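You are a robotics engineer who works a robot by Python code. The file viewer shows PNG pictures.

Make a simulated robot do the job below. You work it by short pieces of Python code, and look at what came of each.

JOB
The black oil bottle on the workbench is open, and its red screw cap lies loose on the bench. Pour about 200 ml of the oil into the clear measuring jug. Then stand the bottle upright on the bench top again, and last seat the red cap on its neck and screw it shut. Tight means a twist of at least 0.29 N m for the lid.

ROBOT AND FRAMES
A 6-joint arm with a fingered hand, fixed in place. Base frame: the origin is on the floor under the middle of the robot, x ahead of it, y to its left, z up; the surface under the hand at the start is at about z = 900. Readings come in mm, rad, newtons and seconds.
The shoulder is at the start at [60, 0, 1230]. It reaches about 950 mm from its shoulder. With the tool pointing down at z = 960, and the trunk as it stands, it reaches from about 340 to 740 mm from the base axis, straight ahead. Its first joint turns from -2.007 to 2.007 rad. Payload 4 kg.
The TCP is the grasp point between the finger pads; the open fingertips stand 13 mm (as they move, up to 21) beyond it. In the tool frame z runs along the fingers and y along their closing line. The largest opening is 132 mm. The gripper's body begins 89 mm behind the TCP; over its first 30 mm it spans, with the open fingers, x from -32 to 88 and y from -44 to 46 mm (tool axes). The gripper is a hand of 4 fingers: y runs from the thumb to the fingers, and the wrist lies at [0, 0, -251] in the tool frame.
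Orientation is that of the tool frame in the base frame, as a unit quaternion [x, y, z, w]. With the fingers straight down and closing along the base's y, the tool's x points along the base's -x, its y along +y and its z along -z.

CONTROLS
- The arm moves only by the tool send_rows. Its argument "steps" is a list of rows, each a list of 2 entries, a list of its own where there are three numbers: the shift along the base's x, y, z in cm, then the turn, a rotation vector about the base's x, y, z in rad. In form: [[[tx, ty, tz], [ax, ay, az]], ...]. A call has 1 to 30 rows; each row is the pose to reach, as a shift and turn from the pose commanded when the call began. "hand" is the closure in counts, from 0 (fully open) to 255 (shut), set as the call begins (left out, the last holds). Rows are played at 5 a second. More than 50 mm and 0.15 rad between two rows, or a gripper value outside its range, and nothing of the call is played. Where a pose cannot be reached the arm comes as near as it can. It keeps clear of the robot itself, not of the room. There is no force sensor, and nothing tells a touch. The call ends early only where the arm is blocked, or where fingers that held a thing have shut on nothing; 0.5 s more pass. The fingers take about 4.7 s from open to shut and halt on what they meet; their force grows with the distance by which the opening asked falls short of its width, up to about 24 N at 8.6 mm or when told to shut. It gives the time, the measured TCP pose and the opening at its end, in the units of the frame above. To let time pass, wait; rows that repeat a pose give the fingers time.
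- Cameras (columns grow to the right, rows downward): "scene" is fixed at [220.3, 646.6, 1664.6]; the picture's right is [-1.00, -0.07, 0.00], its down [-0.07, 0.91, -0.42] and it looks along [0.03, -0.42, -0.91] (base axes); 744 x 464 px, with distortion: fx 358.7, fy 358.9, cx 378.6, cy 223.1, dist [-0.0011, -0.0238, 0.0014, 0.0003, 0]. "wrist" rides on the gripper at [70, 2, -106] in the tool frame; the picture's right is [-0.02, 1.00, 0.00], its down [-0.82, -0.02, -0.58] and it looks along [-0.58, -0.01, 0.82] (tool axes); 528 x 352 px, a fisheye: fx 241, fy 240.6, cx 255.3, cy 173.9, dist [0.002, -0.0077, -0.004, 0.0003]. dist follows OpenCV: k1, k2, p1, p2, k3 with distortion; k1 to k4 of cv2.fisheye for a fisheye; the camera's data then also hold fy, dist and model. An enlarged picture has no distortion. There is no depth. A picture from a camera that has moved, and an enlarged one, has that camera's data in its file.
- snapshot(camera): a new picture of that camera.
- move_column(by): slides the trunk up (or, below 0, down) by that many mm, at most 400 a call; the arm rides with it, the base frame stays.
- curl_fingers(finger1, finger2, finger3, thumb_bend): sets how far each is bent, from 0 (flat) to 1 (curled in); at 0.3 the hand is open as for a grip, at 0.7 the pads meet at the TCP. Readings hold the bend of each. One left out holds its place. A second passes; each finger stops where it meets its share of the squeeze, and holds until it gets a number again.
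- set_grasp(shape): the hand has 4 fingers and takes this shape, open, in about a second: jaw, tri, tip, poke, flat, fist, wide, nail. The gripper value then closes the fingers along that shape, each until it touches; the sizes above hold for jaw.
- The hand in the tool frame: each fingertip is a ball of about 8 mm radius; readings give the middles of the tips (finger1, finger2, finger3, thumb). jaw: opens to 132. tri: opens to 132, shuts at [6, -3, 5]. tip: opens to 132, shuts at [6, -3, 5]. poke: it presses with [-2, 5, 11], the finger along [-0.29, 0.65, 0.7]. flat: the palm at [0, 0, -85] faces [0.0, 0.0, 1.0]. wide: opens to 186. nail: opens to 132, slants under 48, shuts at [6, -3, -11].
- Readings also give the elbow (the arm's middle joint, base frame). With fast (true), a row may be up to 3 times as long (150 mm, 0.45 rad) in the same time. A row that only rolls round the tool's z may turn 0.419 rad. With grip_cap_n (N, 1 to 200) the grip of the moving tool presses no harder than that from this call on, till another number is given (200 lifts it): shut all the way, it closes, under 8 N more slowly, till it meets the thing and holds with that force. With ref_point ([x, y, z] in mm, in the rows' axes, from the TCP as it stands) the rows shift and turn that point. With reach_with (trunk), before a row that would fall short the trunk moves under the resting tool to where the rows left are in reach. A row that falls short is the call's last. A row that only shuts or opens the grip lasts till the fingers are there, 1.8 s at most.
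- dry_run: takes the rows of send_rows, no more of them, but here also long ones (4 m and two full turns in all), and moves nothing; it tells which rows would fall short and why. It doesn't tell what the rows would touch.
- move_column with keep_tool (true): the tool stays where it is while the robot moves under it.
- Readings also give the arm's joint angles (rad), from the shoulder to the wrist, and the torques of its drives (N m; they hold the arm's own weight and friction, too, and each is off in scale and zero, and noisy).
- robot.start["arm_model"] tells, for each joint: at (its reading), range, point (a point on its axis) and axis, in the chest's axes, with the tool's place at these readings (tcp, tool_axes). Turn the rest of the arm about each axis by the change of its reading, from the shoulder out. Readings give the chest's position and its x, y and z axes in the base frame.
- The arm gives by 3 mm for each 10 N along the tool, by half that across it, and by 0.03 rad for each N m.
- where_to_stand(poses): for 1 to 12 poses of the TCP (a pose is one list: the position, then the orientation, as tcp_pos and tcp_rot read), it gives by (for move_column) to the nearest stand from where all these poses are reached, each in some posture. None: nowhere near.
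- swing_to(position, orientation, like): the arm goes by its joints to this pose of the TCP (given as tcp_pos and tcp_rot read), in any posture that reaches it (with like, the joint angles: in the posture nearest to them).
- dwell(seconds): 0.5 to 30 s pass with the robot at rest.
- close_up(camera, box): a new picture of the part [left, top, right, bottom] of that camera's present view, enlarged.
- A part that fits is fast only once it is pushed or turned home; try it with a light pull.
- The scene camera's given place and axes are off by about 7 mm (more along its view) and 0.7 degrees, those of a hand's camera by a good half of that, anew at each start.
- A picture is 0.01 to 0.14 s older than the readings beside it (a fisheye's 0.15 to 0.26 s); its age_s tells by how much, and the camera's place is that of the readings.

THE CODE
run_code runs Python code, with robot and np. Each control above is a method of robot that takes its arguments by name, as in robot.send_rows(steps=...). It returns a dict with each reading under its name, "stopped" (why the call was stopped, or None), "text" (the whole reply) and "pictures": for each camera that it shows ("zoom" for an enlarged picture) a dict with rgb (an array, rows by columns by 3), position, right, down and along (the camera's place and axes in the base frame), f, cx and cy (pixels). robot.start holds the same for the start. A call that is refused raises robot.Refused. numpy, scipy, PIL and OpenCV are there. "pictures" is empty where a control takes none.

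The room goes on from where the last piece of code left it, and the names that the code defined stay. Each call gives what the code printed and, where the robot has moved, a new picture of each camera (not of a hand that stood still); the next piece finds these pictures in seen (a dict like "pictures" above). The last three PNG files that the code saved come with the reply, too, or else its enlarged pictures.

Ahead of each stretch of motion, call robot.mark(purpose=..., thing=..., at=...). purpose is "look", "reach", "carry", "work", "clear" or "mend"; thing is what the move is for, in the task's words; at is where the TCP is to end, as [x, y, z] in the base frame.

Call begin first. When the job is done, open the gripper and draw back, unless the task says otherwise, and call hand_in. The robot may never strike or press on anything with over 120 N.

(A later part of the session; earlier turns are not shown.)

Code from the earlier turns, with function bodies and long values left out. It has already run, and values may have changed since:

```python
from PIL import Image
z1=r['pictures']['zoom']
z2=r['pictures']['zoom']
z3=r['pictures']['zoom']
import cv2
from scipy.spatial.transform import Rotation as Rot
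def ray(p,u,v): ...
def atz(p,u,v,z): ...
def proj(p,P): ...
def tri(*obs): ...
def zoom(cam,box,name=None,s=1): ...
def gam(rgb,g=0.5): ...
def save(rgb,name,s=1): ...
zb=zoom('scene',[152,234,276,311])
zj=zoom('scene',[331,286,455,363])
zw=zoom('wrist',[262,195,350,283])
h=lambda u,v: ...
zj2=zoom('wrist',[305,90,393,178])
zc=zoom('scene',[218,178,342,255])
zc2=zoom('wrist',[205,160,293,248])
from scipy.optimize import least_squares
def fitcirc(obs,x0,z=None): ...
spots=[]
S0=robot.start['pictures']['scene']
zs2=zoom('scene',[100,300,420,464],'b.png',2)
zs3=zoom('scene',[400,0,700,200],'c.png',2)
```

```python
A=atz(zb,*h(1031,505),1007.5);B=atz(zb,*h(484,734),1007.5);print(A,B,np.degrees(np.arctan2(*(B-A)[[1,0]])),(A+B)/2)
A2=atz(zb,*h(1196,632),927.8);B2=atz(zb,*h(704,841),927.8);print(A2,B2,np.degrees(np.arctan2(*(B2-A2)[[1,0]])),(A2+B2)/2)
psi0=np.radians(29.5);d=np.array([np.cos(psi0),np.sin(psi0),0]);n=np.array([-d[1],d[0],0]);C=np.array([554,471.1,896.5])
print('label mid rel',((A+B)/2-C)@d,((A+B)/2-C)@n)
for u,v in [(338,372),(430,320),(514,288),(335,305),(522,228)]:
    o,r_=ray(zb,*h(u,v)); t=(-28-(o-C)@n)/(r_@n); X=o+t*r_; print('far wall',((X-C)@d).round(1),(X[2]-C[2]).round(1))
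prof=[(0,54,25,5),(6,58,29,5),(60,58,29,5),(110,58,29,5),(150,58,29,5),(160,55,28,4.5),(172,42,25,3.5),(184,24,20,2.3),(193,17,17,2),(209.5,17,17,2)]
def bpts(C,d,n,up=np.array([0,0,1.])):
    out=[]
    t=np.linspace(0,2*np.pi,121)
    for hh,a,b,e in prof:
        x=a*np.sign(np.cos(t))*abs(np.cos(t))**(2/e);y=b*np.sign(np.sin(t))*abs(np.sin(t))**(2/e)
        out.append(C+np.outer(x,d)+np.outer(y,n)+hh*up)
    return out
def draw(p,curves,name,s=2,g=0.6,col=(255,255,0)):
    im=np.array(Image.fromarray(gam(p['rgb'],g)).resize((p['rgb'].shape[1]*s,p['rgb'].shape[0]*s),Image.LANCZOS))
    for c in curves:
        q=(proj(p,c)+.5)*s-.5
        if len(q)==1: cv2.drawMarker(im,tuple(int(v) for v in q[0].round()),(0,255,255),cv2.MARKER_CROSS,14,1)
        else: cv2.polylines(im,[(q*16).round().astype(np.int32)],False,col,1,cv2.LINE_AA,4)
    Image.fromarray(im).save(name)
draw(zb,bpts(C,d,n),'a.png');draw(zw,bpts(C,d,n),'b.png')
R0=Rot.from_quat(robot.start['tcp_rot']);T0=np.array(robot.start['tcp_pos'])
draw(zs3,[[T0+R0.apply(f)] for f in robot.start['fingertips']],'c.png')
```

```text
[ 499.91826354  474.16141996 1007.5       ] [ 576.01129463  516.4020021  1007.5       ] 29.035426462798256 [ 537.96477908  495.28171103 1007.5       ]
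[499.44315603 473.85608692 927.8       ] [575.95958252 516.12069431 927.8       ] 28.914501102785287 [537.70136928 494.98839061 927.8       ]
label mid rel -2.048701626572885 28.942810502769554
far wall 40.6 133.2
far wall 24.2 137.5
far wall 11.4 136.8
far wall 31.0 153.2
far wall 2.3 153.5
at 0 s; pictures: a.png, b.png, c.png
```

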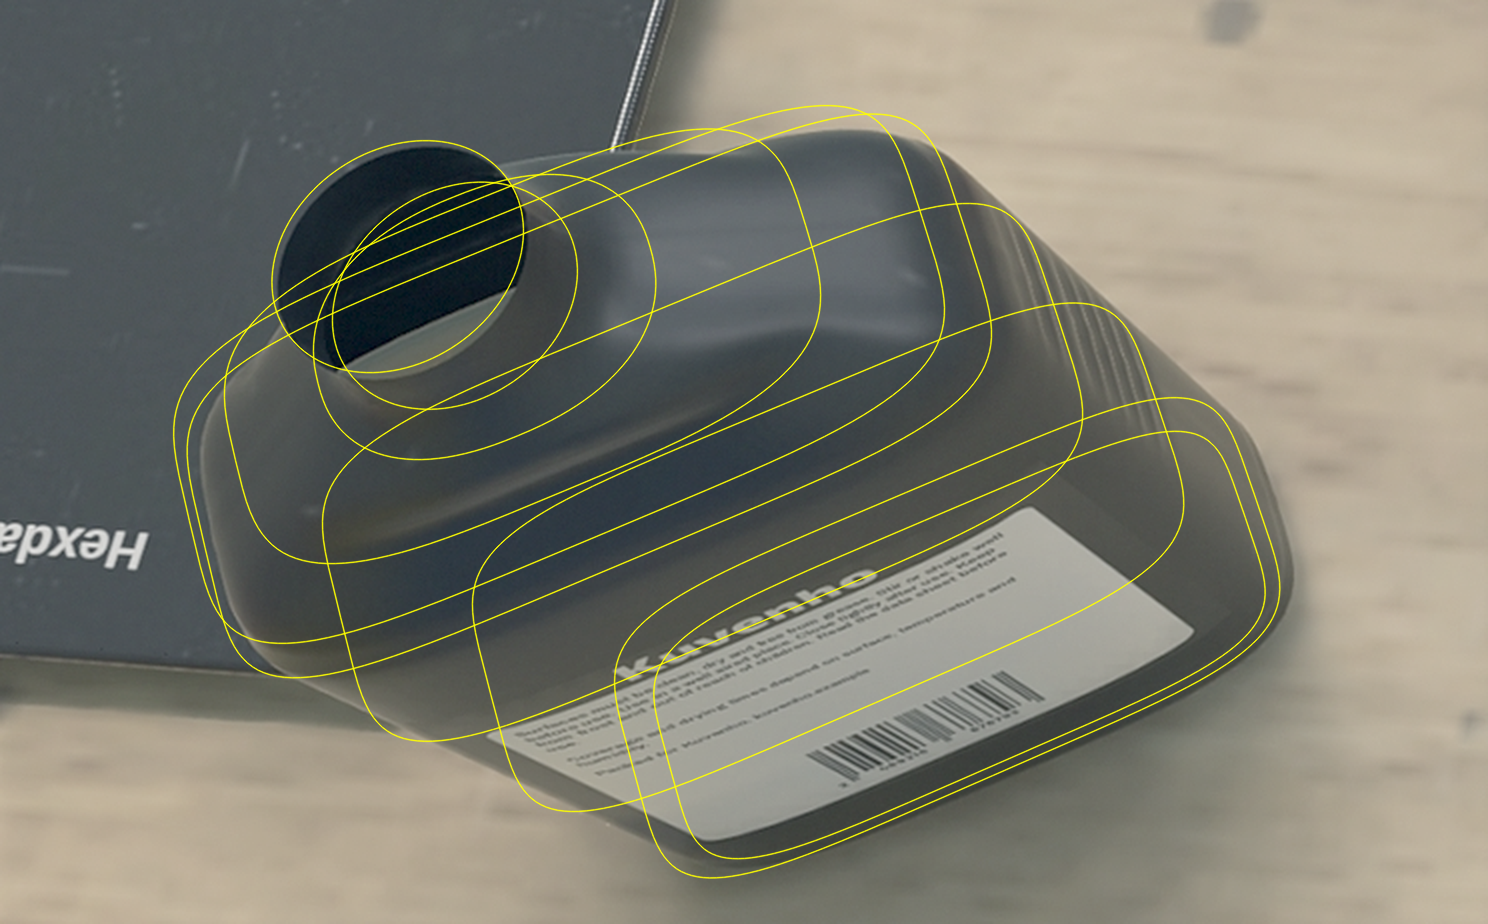

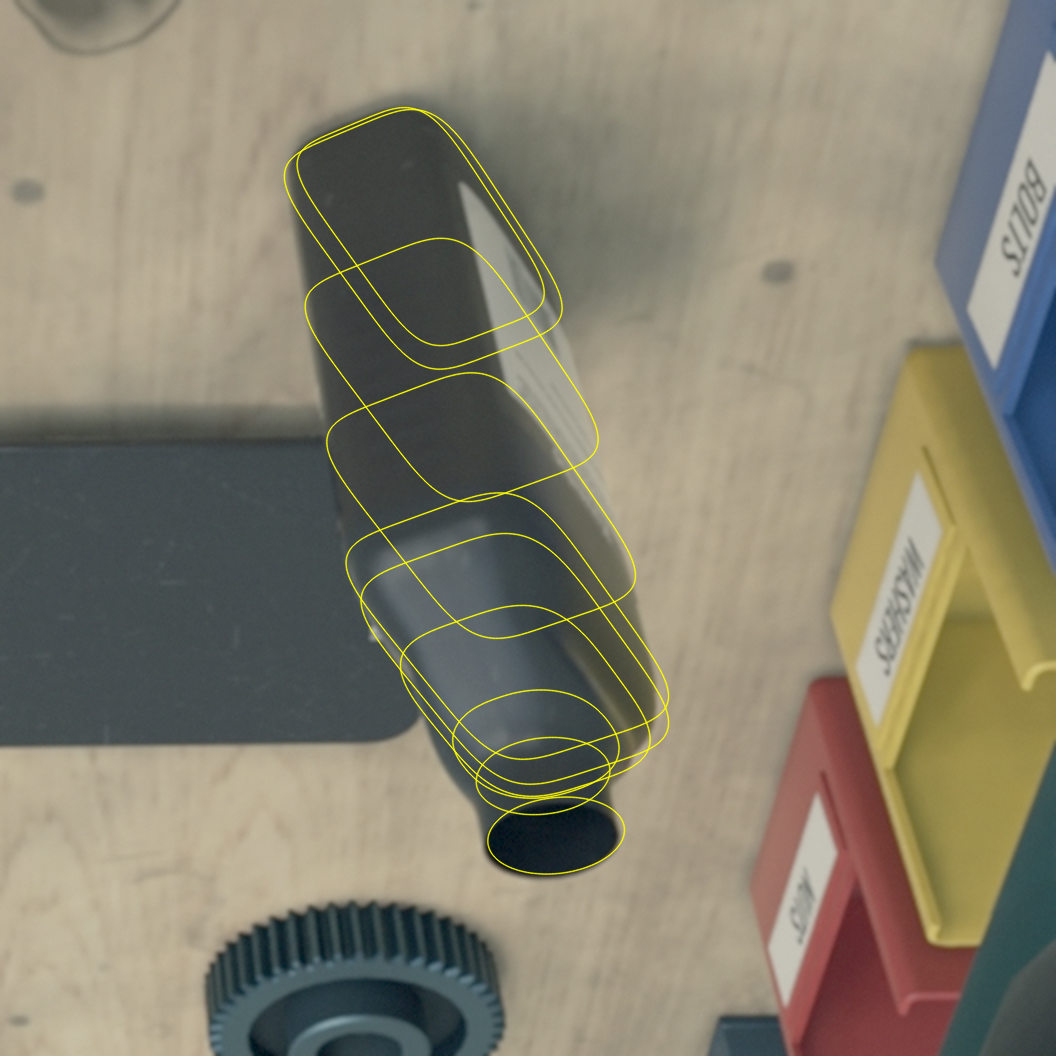

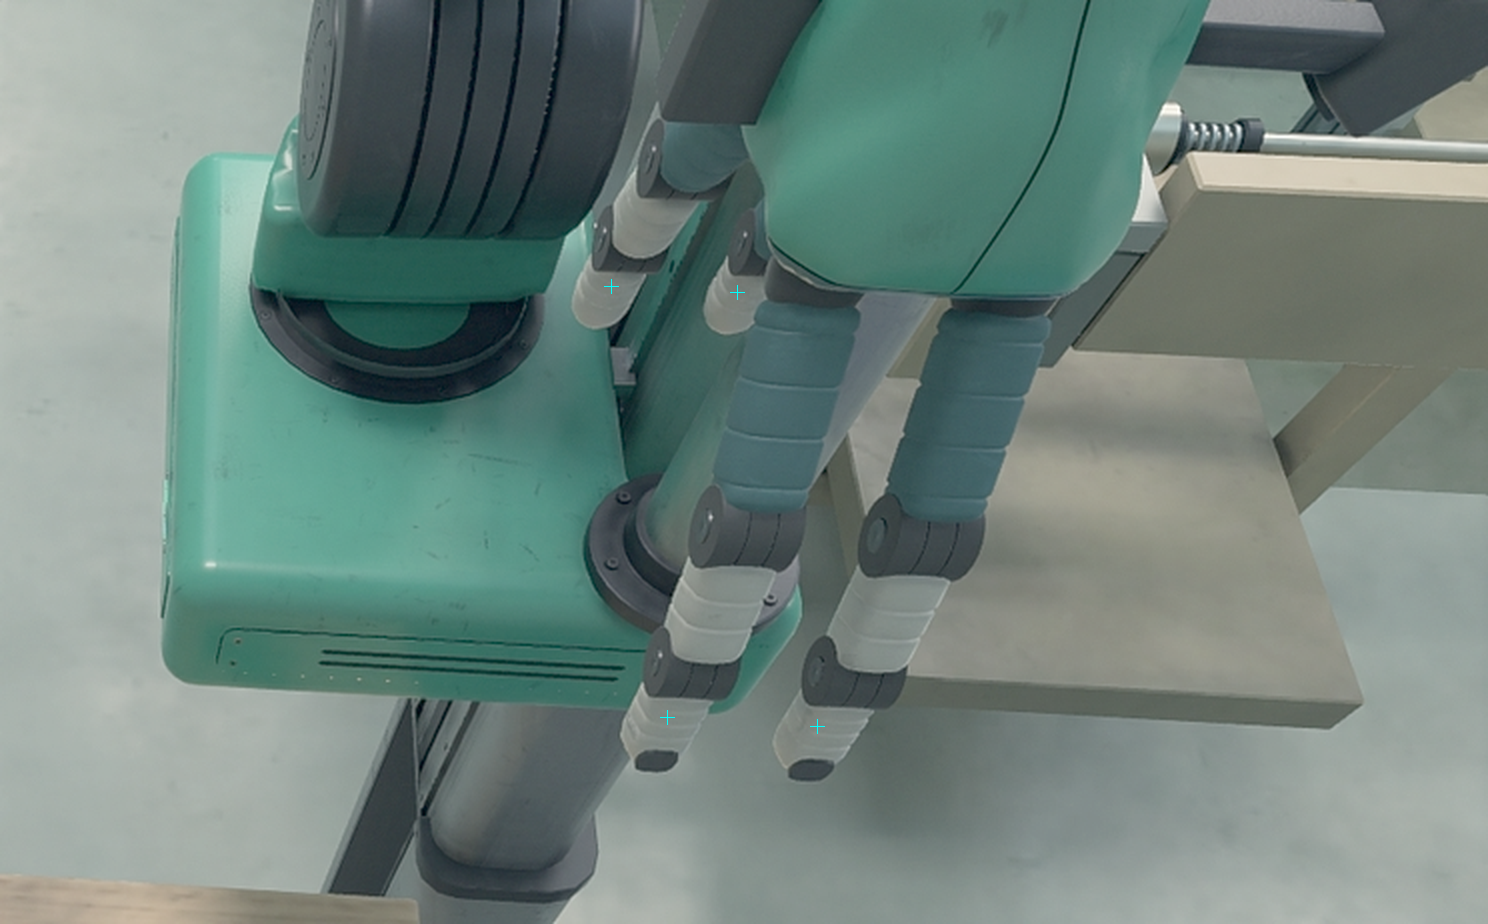

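```python
am=robot.start['arm_model']
AX=np.array(am['axis']);PT=np.array(am['point']);Q0=np.array(am['at']);RNG=np.array(am['range'])
IDX=[0,1,3,4,5,6]
def fk(q,chest=np.array([0,0,1230.6]),full=False):
    R=np.eye(3);t=np.zeros(3);pts=[]
    for i in range(7):
        pts.append(R@PT[i]+t+chest)
        if i==2: continue
        Ri=Rot.from_rotvec(AX[i]/np.linalg.norm(AX[i])*(q[i]-Q0[i])).as_matrix()
        t=R@(PT[i]-Ri@PT[i])+t;R=R@Ri
    p=R@np.array(am['tcp'])+t+chest;Rt=Rot.from_matrix(R@np.array(am['tool_axes']).T)
    return (p,Rt,pts) if full else (p,Rt)
def ik(p,R,q0,chest=np.array([0,0,1230.6])):
    def f(x):
        q=np.zeros(7);q[IDX]=x;pp,RR=fk(q,chest)
        return np.r_[pp-p,300*(RR*R.inv()).as_rotvec()]
    r=least_squares(f,np.array(q0)[IDX]);q=np.zeros(7);q[IDX]=r.x
    ok=np.abs(r.fun).max()<0.5 and (q>=RNG[:,0]-1e-6).all() and (q<=RNG[:,1]+1e-6).all()
    return q,ok
def Rside(psi,tilt=0,pitch=0):
    # tool z horizontal at azimuth psi, tool x up; tilt: bottle top leans to the left
    base=Rot.from_matrix(np.array([[0,0,1.],[0,-1,0],[1,0,0]]).T)
    return Rot.from_euler('z',psi,degrees=True)*Rot.from_euler('x',-tilt,degrees=True)*Rot.from_euler('y',pitch,degrees=True)*base
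print(Rside(29).as_matrix().round(2),Rside(90,80).as_matrix().round(2))
qs=np.array(robot.start['joint angles'])
psi0=29.;d=np.array([np.cos(np.radians(psi0)),np.sin(np.radians(psi0)),0]);n=np.array([-d[1],d[0],0])
G=np.array([552.5,471,985.])
for back,z in [(150,1030),(100,1000),(8,985)]:
    p=G-back*d;p[2]=z
    for s in (1.5,-1.5):
        q,ok=ik(p,Rside(psi0),[-.9,1.4,0,2,0,-1.4,s]);print(back,q.round(2),ok)
ppre=G-150*d;ppre[2]=1030
qpre,ok=ik(ppre,Rside(psi0),[-.9,1.4,0,2,0,-1.4,1.5])
for t in np.linspace(0,1,11):
    p,R,pts=fk(qs+(qpre-qs)*t,full=True);print(round(t,1),p.round(),R.apply([0,0,1]).round(2),pts[5].round(),np.linalg.norm(np.cross(p-T0,(ppre-T0)/np.linalg.norm(ppre-T0))).round())
J=np.array([204,543,1040.])
for psi in (50,60,70,80,90):
    for tilt,lz in ((45,1125),(80,1080)):
        R=Rside(psi,tilt);u=np.array([-np.sin(np.radians(psi)),np.cos(np.radians(psi)),0])
        L=J-22*u;L[2]=lz;p=L-R.apply([121,-17,8])
        q,ok=ik(p,R,qpre);print(psi,tilt,p.round(),q.round(2),ok,fk(q,full=True)[2][5].round())
```

```text
[[-0.    0.48  0.87]
 [ 0.   -0.87  0.48]
 [ 1.    0.   -0.  ]] [[-0.98  0.17  0.  ]
 [ 0.   -0.    1.  ]
 [ 0.17  0.98  0.  ]]
150 [-1.1   1.23  0.    2.26  0.62 -1.86  1.78] True
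150 [-1.1   1.23  0.    2.26  0.62 -1.86 -4.51] False
100 [-1.02  1.3   0.    2.08  0.52 -1.77  1.69] True
100 [-1.02  1.3   0.    2.08  0.52 -1.77 -4.6 ] False
8 [-0.91  1.34  0.    1.77  0.41 -1.54  1.56] True
8 [-0.91  1.34  0.    1.77  0.41 -1.54 -4.73] False
0.0 [  46.  331. 1351.] [ 0. -0. -1.] [  46.  331. 1602.] 1.0
0.1 [  50.  410. 1295.] [-0.05  0.15 -0.99] [  63.  372. 1544.] 83.0
0.2 [  68.  479. 1242.] [-0.06  0.3  -0.95] [  84.  402. 1481.] 151.0
0.3 [ 101.  533. 1191.] [-0.02  0.45 -0.89] [ 107.  421. 1416.] 200.0
0.4 [ 149.  570. 1144.] [ 0.07  0.56 -0.82] [ 131.  428. 1351.] 226.0
0.5 [ 207.  585. 1102.] [ 0.22  0.64 -0.73] [ 153.  423. 1287.] 230.0
0.6 [ 269.  578. 1067.] [ 0.39  0.67 -0.63] [ 172.  409. 1225.] 209.0
0.7 [ 328.  550. 1041.] [ 0.56  0.66 -0.5 ] [ 187.  385. 1167.] 169.0
0.8 [ 377.  506. 1026.] [ 0.71  0.6  -0.36] [ 197.  354. 1115.] 115.0
0.9 [ 409.  453. 1023.] [ 0.82  0.54 -0.18] [ 202.  317. 1069.] 56.0
1.0 [ 421.  398. 1030.] [0.87 0.48 0.  ] [ 201.  276. 1030.] 0.0
50 45 [ 290.  460. 1051.] [-1.32  1.2   0.    2.4   0.49 -1.99  1.  ] True [ 129.  267. 1051.]
50 80 [ 309.  444. 1076.] [-1.24  1.14  0.    2.47  0.4  -2.01  0.35] False [ 148.  252. 1076.]
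60 45 [ 304.  476. 1051.] [-1.14  1.19  0.    2.38  0.11 -2.    0.83] True [ 178.  259. 1051.]
60 80 [ 325.  464. 1076.] [-1.06  1.12  0.    2.43  0.01 -1.98  0.18] True [ 199.  246. 1076.]
70 45 [ 314.  495. 1051.] [-1.    1.17  0.    2.31 -0.24 -1.91  0.71] True [ 228.  258. 1051.]
70 80 [ 337.  486. 1076.] [-0.92  1.1   0.    2.33 -0.32 -1.85  0.09] True [ 251.  250. 1076.]
80 45 [ 320.  514. 1051.] [-0.89  1.16  0.    2.2  -0.52 -1.76  0.68] True [ 277.  267. 1051.]
80 80 [ 345.  510. 1076.] [-0.83  1.09  0.    2.2  -0.57 -1.69  0.1 ] True [ 301.  263. 1076.]
90 45 [ 324.  535. 1051.] [-0.82  1.16  0.    2.06 -0.75 -1.62  0.74] True [ 324.  284. 1051.]
90 80 [ 348.  535. 1076.] [-0.78  1.1   0.    2.03 -0.79 -1.56  0.18] True [ 348.  284. 1076.]
at 0 s; pictures: none, as the robot has not moved
```

```python
def ss(t): t=np.clip(t,0,1); return t*t*(3-2*t)
cur=dict(p=np.array([46.2,331.4,1351.2]),R=Rot.from_quat([0.0003,1,0,0]))
def mkrows(poses,p0=None,R0=None):
    p0=cur['p'] if p0 is None else p0;R0=cur['R'] if R0 is None else R0
    return [[((p-p0)/10).tolist(),(R*R0.inv()).as_rotvec().tolist()] for p,R in poses]
def resample(dense,N,ease=0.25):
    s=[0]
    for (a,Ra),(b,Rb) in zip(dense,dense[1:]): s.append(s[-1]+np.hypot(np.linalg.norm(b-a)/50,(Rb*Ra.inv()).magnitude()/0.15)+1e-9)
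    s=np.array(s)/s[-1]
    tt=np.linspace(0,1,1001);v=np.minimum(1,np.minimum(tt,1-tt)/ease+1e-3) if ease else np.ones(1001);c=np.cumsum(v);c=(c-c[0])/(c[-1]-c[0])
    out=[]
    for k in range(1,N+1):
        x=np.interp(np.interp(k/N,tt,c),s,np.arange(len(s)));i=min(int(x),len(s)-2);f=x-i
        (a,Ra),(b,Rb)=dense[i],dense[i+1]
        out.append((a+(b-a)*f,Rot.from_rotvec((Rb*Ra.inv()).as_rotvec()*f)*Ra))
    return out
def maxstep(poses):
    P=[(cur['p'],cur['R'])]+poses
    return round(max(np.linalg.norm(b[0]-a[0]) for a,b in zip(P,P[1:])),1),round(max((b[1]*a[1].inv()).magnitude() for a,b in zip(P,P[1:])),3)
ppre=G-125*d;ppre[2]=1015
qpre,ok=ik(ppre,Rside(psi0),qpre)
def armq(r,z):
    def f(x):
        w=fk([0,x[0],0,x[1],0,0,0],full=True)[2][5];return [w[0]-60-r,w[2]-z]
    return least_squares(f,[0.7,2]).x
qs,_=ik(cur['p'],cur['R'],qs)
w0=fk(qs,full=True)[2][5];w1=fk(qpre,full=True)[2][5]
r0=np.hypot(w0[0]-60,w0[1]);r1=np.hypot(w1[0]-60,w1[1])
dense=[];QQ=[]
for t in np.linspace(0,1,101):
    q=qs+(qpre-qs)*t
    q[0]=qs[0]+(qpre[0]-qs[0])*(1-(1-t)**2.5)+0.12*np.sin(np.pi*t)
    q[[1,3]]=armq(r0+(r1-r0)*t,w0[2]+(w1[2]-w0[2])*t)
    q[4]=qpre[4]*np.clip((t-0.48)/0.52,0,1)**1.6
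    dense.append(fk(q));QQ.append(q)
path1=resample(dense,28,0.2)
print(maxstep(path1))
for (p,R),q in list(zip(dense,QQ))[::8]: print(p.round(),R.apply([0,0,1]).round(2),q.round(2))
print(robot.dry_run(steps=mkrows(path1))['text'])
```

```text
(np.float64(30.7), 0.148)
[  46.  331. 1351.] [ 0.  0. -1.] [-1.61 -0.02  0.    1.77  0.    1.39  0.04]
[  93.  356. 1305.] [ 0.01  0.1  -0.99] [-1.48 -0.    0.    1.91  0.    1.13  0.18]
[ 141.  373. 1262.] [ 0.04  0.19 -0.98] [-1.36  0.03  0.    2.04  0.    0.87  0.31]
[ 186.  385. 1221.] [ 0.09  0.28 -0.96] [-1.25  0.09  0.    2.14  0.    0.62  0.45]
[ 228.  392. 1182.] [ 0.15  0.35 -0.93] [-1.17  0.16  0.    2.23  0.    0.36  0.58]
[ 264.  398. 1144.] [ 0.21  0.41 -0.89] [-1.1   0.26  0.    2.3   0.    0.1   0.72]
[ 294.  404. 1109.] [ 0.27  0.47 -0.84] [-1.04  0.37  0.    2.35  0.   -0.15  0.85]
[ 321.  410. 1076.] [ 0.34  0.52 -0.79] [-1.01  0.5   0.    2.39  0.03 -0.41  0.99]
[ 349.  416. 1046.] [ 0.43  0.55 -0.72] [-0.99  0.64  0.    2.4   0.09 -0.67  1.12]
[ 377.  420. 1023.] [ 0.54  0.57 -0.62] [-0.99  0.78  0.    2.38  0.17 -0.92  1.26]
[ 405.  421. 1008.] [ 0.66  0.57 -0.5 ] [-1.    0.93  0.    2.35  0.26 -1.18  1.39]
[ 428.  420. 1003.] [ 0.77  0.55 -0.33] [-1.01  1.07  0.    2.29  0.37 -1.44  1.53]
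[ 442.  414. 1009.] [ 0.85  0.51 -0.12] [-1.04  1.2   0.    2.22  0.5  -1.69  1.66]
every row is in reach
fingertips at the last pose, as now bent (base frame): [[483.0, 348.0, 1033.0], [483.0, 348.0, 997.0], [412.0, 477.0, 997.0], [412.0, 477.0, 1033.0]]
at 0 s; pictures: scene, wrist
```

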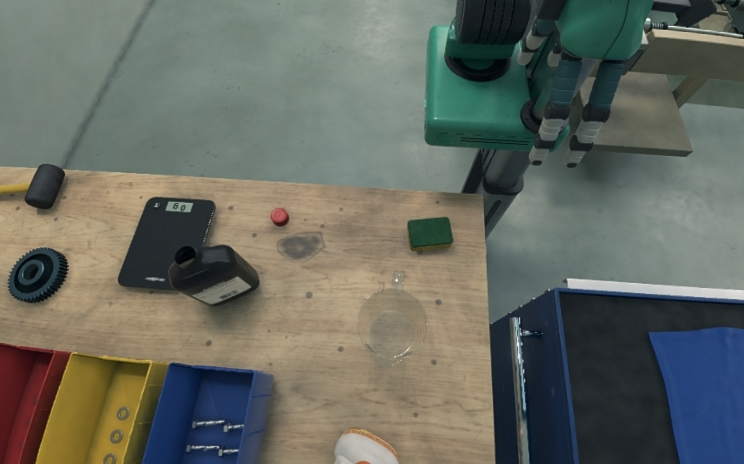

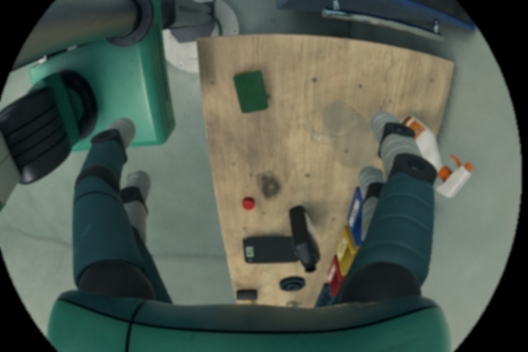

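```python
JB=[331,286,455,363]
ref_j=np.mean([zoom('scene',JB)['rgb'].astype(float) for _ in range(3)],0)
LOG=[]
def show(r):
    R=Rot.from_quat(r['tcp_rot'])
    print('t',r['time'],'stopped',r['stopped'],'pos',r['tcp_pos'],'err',(np.array(r['tcp_pos'])-cur['p']).round(1),(R*cur['R'].inv()).as_rotvec().round(3),'open',r['opening'])
    print(' q',r['joint angles'],'tau',r['joint torques'],'chest',r['chest position']);print(' tips',r['fingertips'])
def go(poses,quiet=False,**kw):
    r=robot.send_rows(steps=mkrows(poses),**kw)
    cur['p'],cur['R']=poses[-1][0].copy(),poses[-1][1]
    LOG.append(r)
    if not quiet: show(r)
    if r['stopped']: print(r['text'])
    return r
path1=resample(dense,29,0.2)
robot.mark(purpose='reach',thing='black oil bottle',at=(G-8*d).tolist())
r=go(path1,hand=50);print(r['text'])
```

```text
t 6.2 stopped None pos [442.7, 410.4, 1015.8] err [-0.5 -0.   0.8] [-0.     0.    -0.003] open 104.3
 q [-1.058, 1.264, 0.0, 2.171, 0.574, -1.82, 1.73] tau [-0.96, -15.29, 0.3, -0.42, 0.27, -1.5, 0.1] chest [-0.6, 0.8, 1230.6]
 tips [[17.8, 61.0, 5.1], [-18.5, 60.9, 4.9], [-17.5, -60.8, 5.1], [17.8, -60.7, 5.0]]
time: 6.2
tcp_pos: [442.7, 410.4, 1015.8]
tcp_rot: [0.685, 0.176, 0.685, -0.176]
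opening: 104.3
shape: jaw
bend: [0.38, 0.38, 0.38, 0.39]
fingertips: [[17.8, 61.0, 5.1], [-18.5, 60.9, 4.9], [-17.5, -60.8, 5.1], [17.8, -60.7, 5.0]]
joint angles: [-1.058, 1.264, 0.0, 2.171, 0.574, -1.82, 1.73]
joint torques: [-0.96, -15.29, 0.3, -0.42, 0.27, -1.5, 0.1]
elbow: [248.7, 332.2, 1314.9]
joints allow a turn about the tool's z of: [1.222, -4.712]
trunk travel left (down, up): [-937.0, 53.0]
chest position: [-0.6, 0.8, 1230.6]
chest axes: [[1.0, 0.0, 0.0001], [0.0, 1.0, -0.0002], [-0.0001, 0.0002, 1.0]]
at 6 s; pictures: scene, wrist, 016_zoom.png, 017_zoom.png, 018_zoom.png
```

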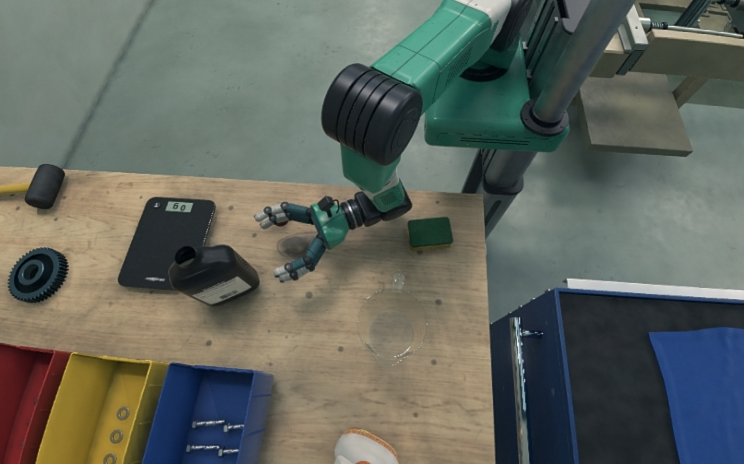

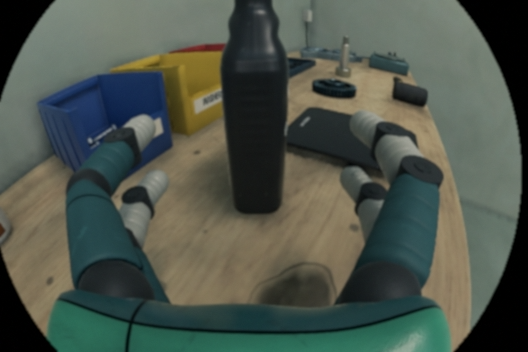

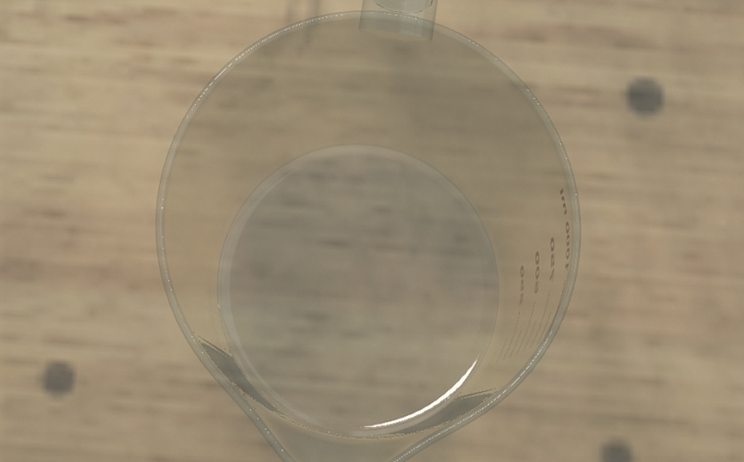

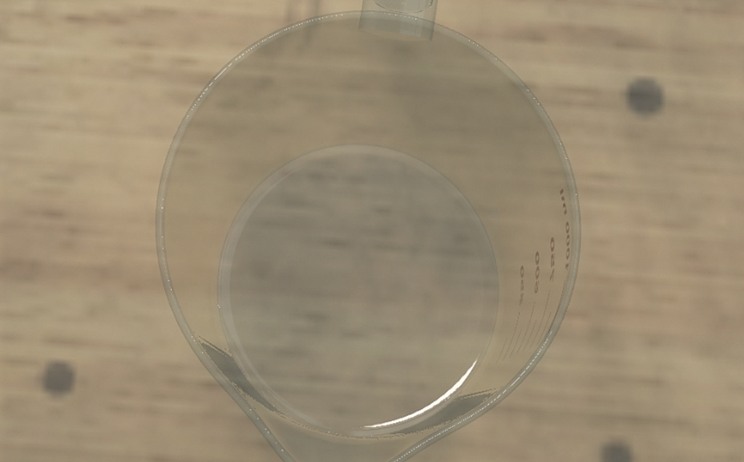

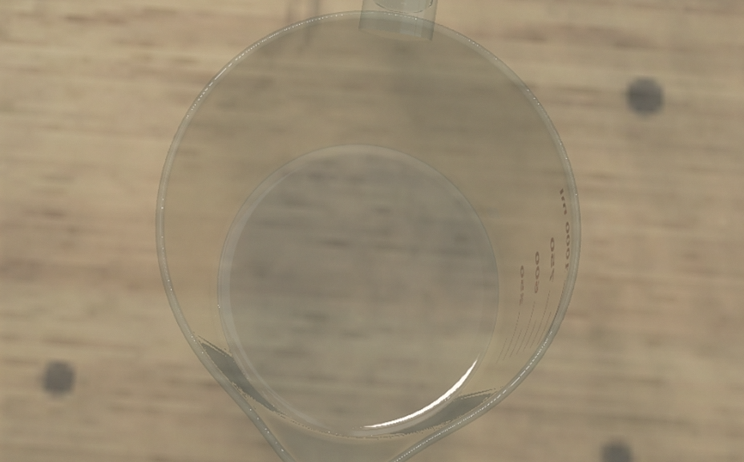

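```python
W1=seen['wrist'];S1=seen['scene']
prof=[(0,53,24,5),(6,57,27.5,5),(60,57,27.5,5),(110,57,27.5,5),(145,57,27.5,5),(155,54,26,4.5),(172,42,24,3.5),(184,27,22,2.3),(195,17,17,2),(209.5,17,17,2)]
C=np.array([552.5,471,896.5])
w1z=zoom('wrist',[140,0,370,230]);draw(w1z,bpts(C,d,n),'a.png')
w1y=zoom('wrist',[200,170,380,350]);save(w1y['rgb'],'b.png',2)
R=Rot.from_quat(r['tcp_rot']);T=np.array(r['tcp_pos'])
s1z=zoom('scene',[240,180,420,300]);draw(s1z,[[T+R.apply(f)] for f in r['fingertips']],'c.png')
```

```text
at 6 s; pictures: a.png, b.png, c.png
```

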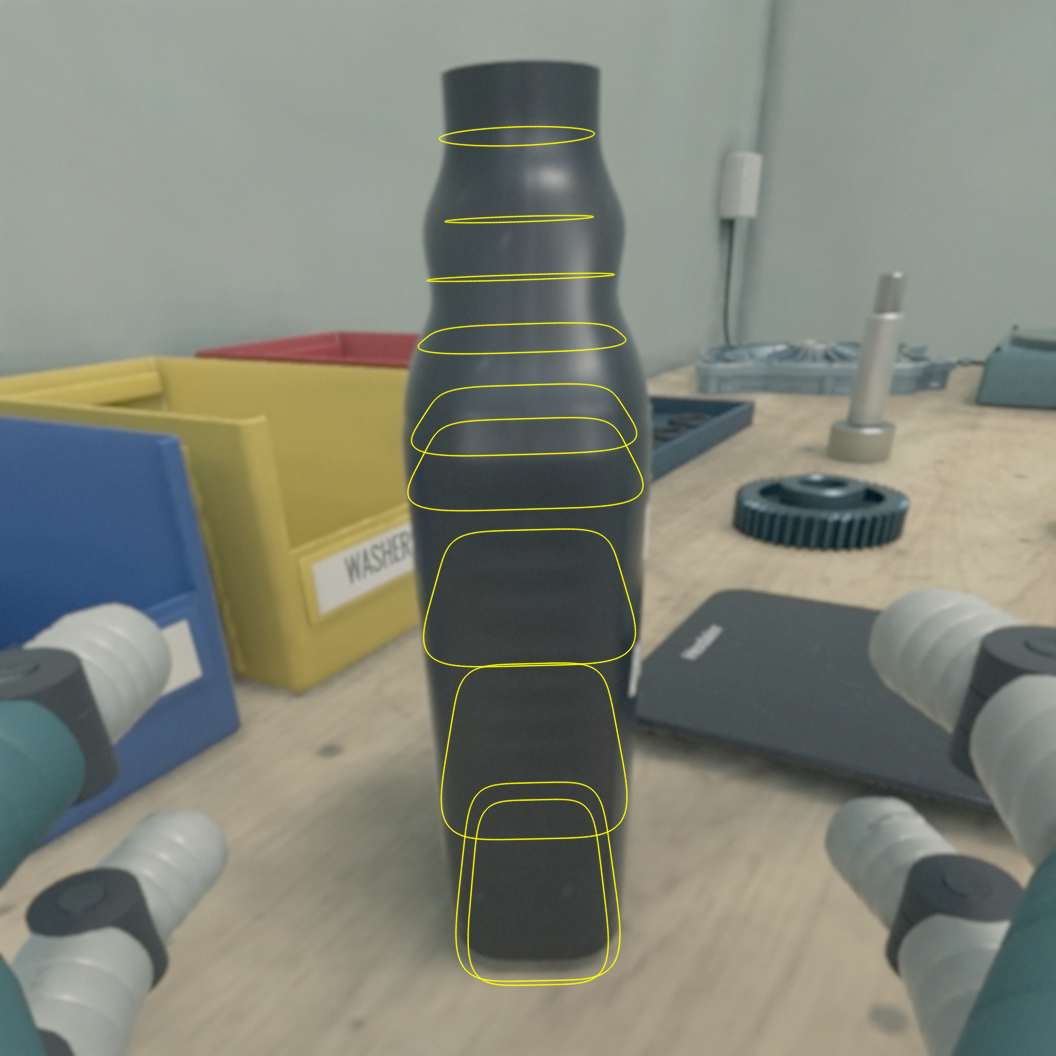

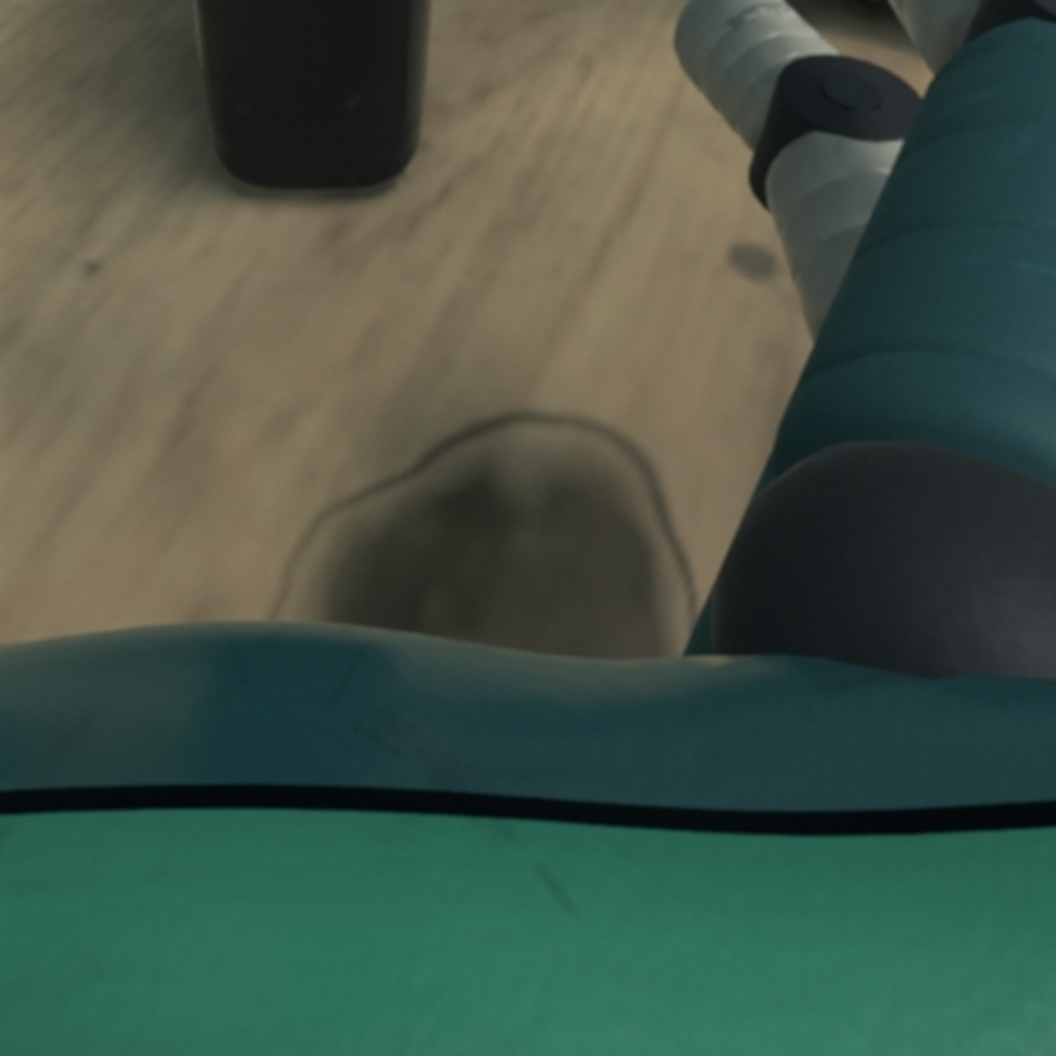

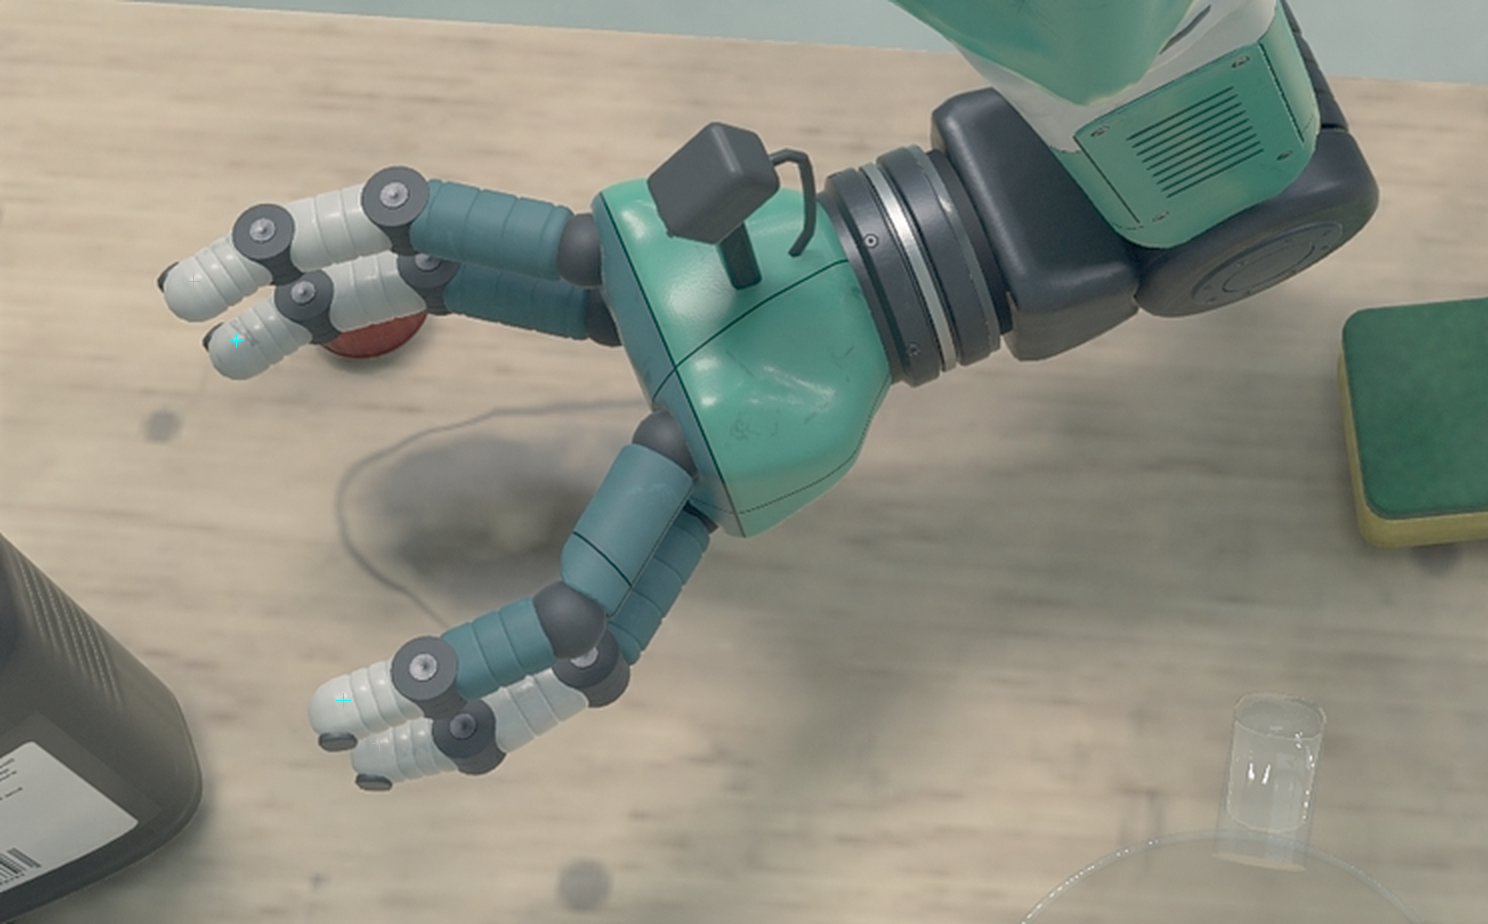

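```python
def iswrist(p): return np.linalg.norm(np.array(p['position'])-S0['position'])>1
def corr(p,x=None):
    x=CAL if x is None else x
    x=x[6:12] if iswrist(p) else x[:6]
    M=np.array([p['right'],p['down'],p['along']]).T
    M2=M@Rot.from_rotvec(x[3:6]).as_matrix()
    q=dict(p);q['position']=p['position']+M@x[:3];q['right'],q['down'],q['along']=M2.T
    return q
known=[]
for f,uv in zip(robot.start['fingertips'],[(803,742),(652,733),(600,301),(731,307)]): known.append((T0+R0.apply(f),zs3,h(*uv),0.8))
for f,uv in zip(r['fingertips'],[(191,292),(236,352),(378,757),(337,708)]): known.append((T+R.apply(f),s1z,h(*uv),0.8))
for f,uv in zip(r['fingertips'],[(928,646),(869,840),(184,854),(111,661)]): known.append((T+R.apply(f),w1z,h(*uv),0.8))
bench=[list(s) for s in spots]
bench[1]+=[(w1y,*h(752,262)),(w1z,*h(888,1019))]
bench.append([(zw,*h(778,272)),(w1z,*h(330,750)),(zs2,*h(529,270))])
bench.append([(w1y,*h(92,266)),(s1z,*h(317,883)),(zw,*h(473,6))])
free=[[(w1z,*h(521.5,71)),(zb,*h(402,263)),(zw,*h(552,840))],[(zc,*h(728,443)),(zc2,*h(528,531))],[(zb,*h(1196,632)),(zw,*h(459,181))],[(zj,*h(1043,540)),(zj2,*h(432,259))],[(zj,*h(1135,455)),(zj2,*h(568,368))]]
def ba():
    x0=np.r_[np.zeros(12),900,np.concatenate([tri(*s)[0][:2] for s in bench]),np.concatenate([tri(*s)[0] for s in free])]
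    def e(p,uv,X,x,s):
        q=corr(p,x);dist=(X-q['position'])@q['along']
        return (proj(q,X)[0]-np.array(uv))*dist/q['f']/s
    def res(x):
        o=[x[:3]/[5,5,8],x[3:6]/0.01,x[6:9]/3,x[9:12]/0.006,[(x[12]-900)/5]]
        for X,p,uv,s in known: o.append(e(p,uv,X,x,s))
        k=13
        for s in bench:
            X=np.r_[x[k:k+2],x[12]];k+=2
            for p,u,v in s:o.append(e(p,(u,v),X,x,0.6))
        for s in free:
            X=x[k:k+3];k+=3
            for p,u,v in s:o.append(e(p,(u,v),X,x,0.6))
        return np.concatenate(o)
    s=least_squares(res,x0,x_scale='jac');x=s.x
    print('cal',x[:12].round(4),'bench',x[12].round(1),'rms',np.sqrt((s.fun**2).mean()).round(2),np.abs(s.fun).max().round(1));print(x[13+2*len(bench):].reshape(-1,3).round(1))
    return x[:12]
CAL=ba()
rim_obs=[(zj,[(311,450),(745,19),(1162,470),(430,150),(1060,180),(350,610),(1120,640)]),(zj2,[(274,720),(500,926),(660,402),(400,493),(320,852),(700,870)])]
base_obs=[(zj,[(436,580),(710,288),(998,590),(720,876),(510,385),(910,375)]),(zj2,[(175,430),(390,222),(340,597),(545,460),(470,548),(250,280)])]
cc=lambda o:[(corr(p),q) for p,q in o]
print(fitcirc(cc(rim_obs),[190,530,60,1040]),fitcirc(cc(base_obs),[190,530,50,900]))
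for a,b in [((1043,540),(432,259)),((1074,514),(477,294)),((1105,488),(523,329)),((1135,455),(568,368))]: print(tri((corr(zj),*h(*a)),(corr(zj2),*h(*b))))
M=tri(*[(corr(p),u,v) for p,u,v in free[0]])[0]
print(M,np.linalg.norm(atz(corr(zw),*h(485,845),M[2])-atz(corr(zw),*h(619,835),M[2])))
A2=atz(corr(zb),*h(1196,632),932);B2=atz(corr(zb),*h(704,841),932);print(np.degrees(np.arctan2(*(B2-A2)[[1,0]])),((A2+B2)/2-M)@d,((A2+B2)/2-M)@n)
```

```text
cal [ 8.3226e+00 -5.6613e+00 -4.3460e-01 -2.3000e-03 -1.1100e-02  1.0000e-04
  6.1780e-01  2.8190e+00 -9.4710e-01 -2.2000e-03 -3.0000e-04 -3.9000e-03] bench 904.3 rms 0.79 2.8
[[ 550.5  469.7 1114. ]
 [ 477.6  299.1  924.9]
 [ 498.8  472.1  935.6]
 [ 150.9  535.8  940.7]
 [ 145.3  534.8 1024.5]]
(array([ 203.3,  540.3,   59.6, 1048.4]), np.float64(1.01)) (array([203. , 541.3,  49. , 906.2]), np.float64(2.06))
(array([150.9, 535.8, 940.7]), [0.1, 0.1])
(array([148.9, 535.7, 970.5]), [0.3, 0.3])
(array([146.9, 535.6, 998. ]), [0.4, 0.4])
(array([ 145.3,  534.8, 1024.5]), [0.4, 0.4])
[ 550.7  469.7 1113.8] 32.95022232929961
28.946989946020807 0.41864470953417976 26.21406347498143
at 6 s; pictures: none, as the robot has not moved
```

```python
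C=np.array([550.8,469.8,904.]);G=np.array([550.8,469.8,992.])-5*d
def line(p1,R1=None,N=8,ease=0.3):
    return resample([(cur['p'],cur['R']),(np.array(p1,float),cur['R'] if R1 is None else R1)],N,ease)
robot.mark(purpose='reach',thing='black oil bottle',at=G.tolist())
r=go(line(G,N=7),hand=85)
r_empty=r
r=go([(G,cur['R'])],hand=255)
```

```text
t 8.0 stopped None pos [546.2, 466.8, 991.0] err [-0.2 -0.6 -1. ] [-0.003  0.001 -0.   ] open 86.8
 q [-0.913, 1.321, 0.0, 1.78, 0.41, -1.534, 1.555] tau [-1.31, -17.59, 0.38, -1.85, 0.0, -1.48, 0.16] chest [-0.5, 0.6, 1230.6]
 tips [[18.8, 52.4, 5.5], [-18.1, 51.7, 4.7], [-17.6, -52.3, 5.4], [17.6, -52.0, 6.0]]
t 10.2 stopped None pos [547.3, 465.8, 991.9] err [ 0.9 -1.6 -0.1] [ 0.003  0.001 -0.003] open 54.1
 q [-0.913, 1.321, 0.0, 1.78, 0.408, -1.534, 1.557] tau [-2.17, -16.79, 0.42, -1.79, -0.27, -1.09, 0.01] chest [-0.4, 0.5, 1230.6]
 tips [[18.0, 30.3, 3.8], [-18.4, 30.3, 4.0], [-18.1, -36.4, 5.1], [18.4, -37.5, 5.5]]
at 10 s; pictures: scene, wrist
```

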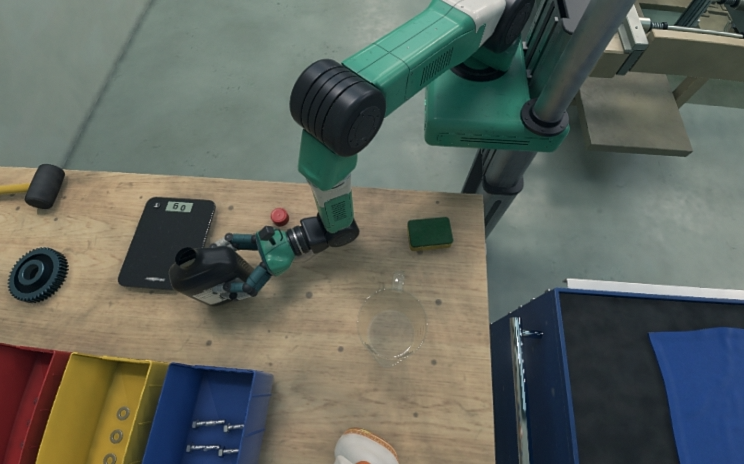

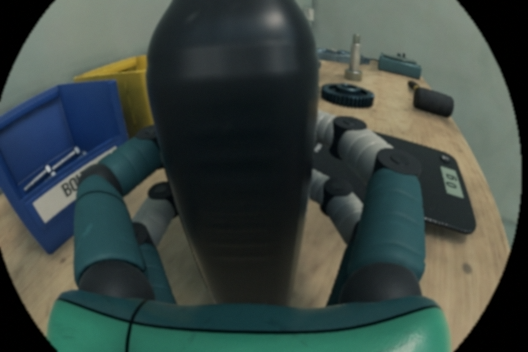

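```python
r_grip=r
g0=zoom('scene',[152,224,292,311]);gw0=zoom('wrist',[110,0,400,290])
robot.mark(purpose='carry',thing='black oil bottle',at=[330,510,1060])
r=go(line(G+[-12,0,45],N=5))
g1=zoom('scene',[152,224,292,311]);gw1=zoom('wrist',[110,0,400,290])
save(gam(np.vstack([g0['rgb'],g1['rgb']]),0.6),'a.png',1.4);save(gam(np.hstack([gw0['rgb'],gw1['rgb']]),0.6),'b.png',1.4)
```

```text
t 11.5 stopped None pos [534.6, 467.1, 1036.0] err [ 0.2 -0.3 -1. ] [-0.002  0.002 -0.002] open 54.1
 q [-0.935, 1.204, 0.0, 1.89, 0.431, -1.525, 1.552] tau [-0.72, -20.3, 0.36, -4.25, -0.09, -3.89, 0.09] chest [-0.5, 1.8, 1230.0]
 tips [[18.0, 30.3, 3.8], [-18.4, 30.3, 4.0], [-18.1, -36.4, 5.1], [18.4, -37.5, 5.5]]
at 12 s; pictures: scene, wrist, a.png, b.png
```

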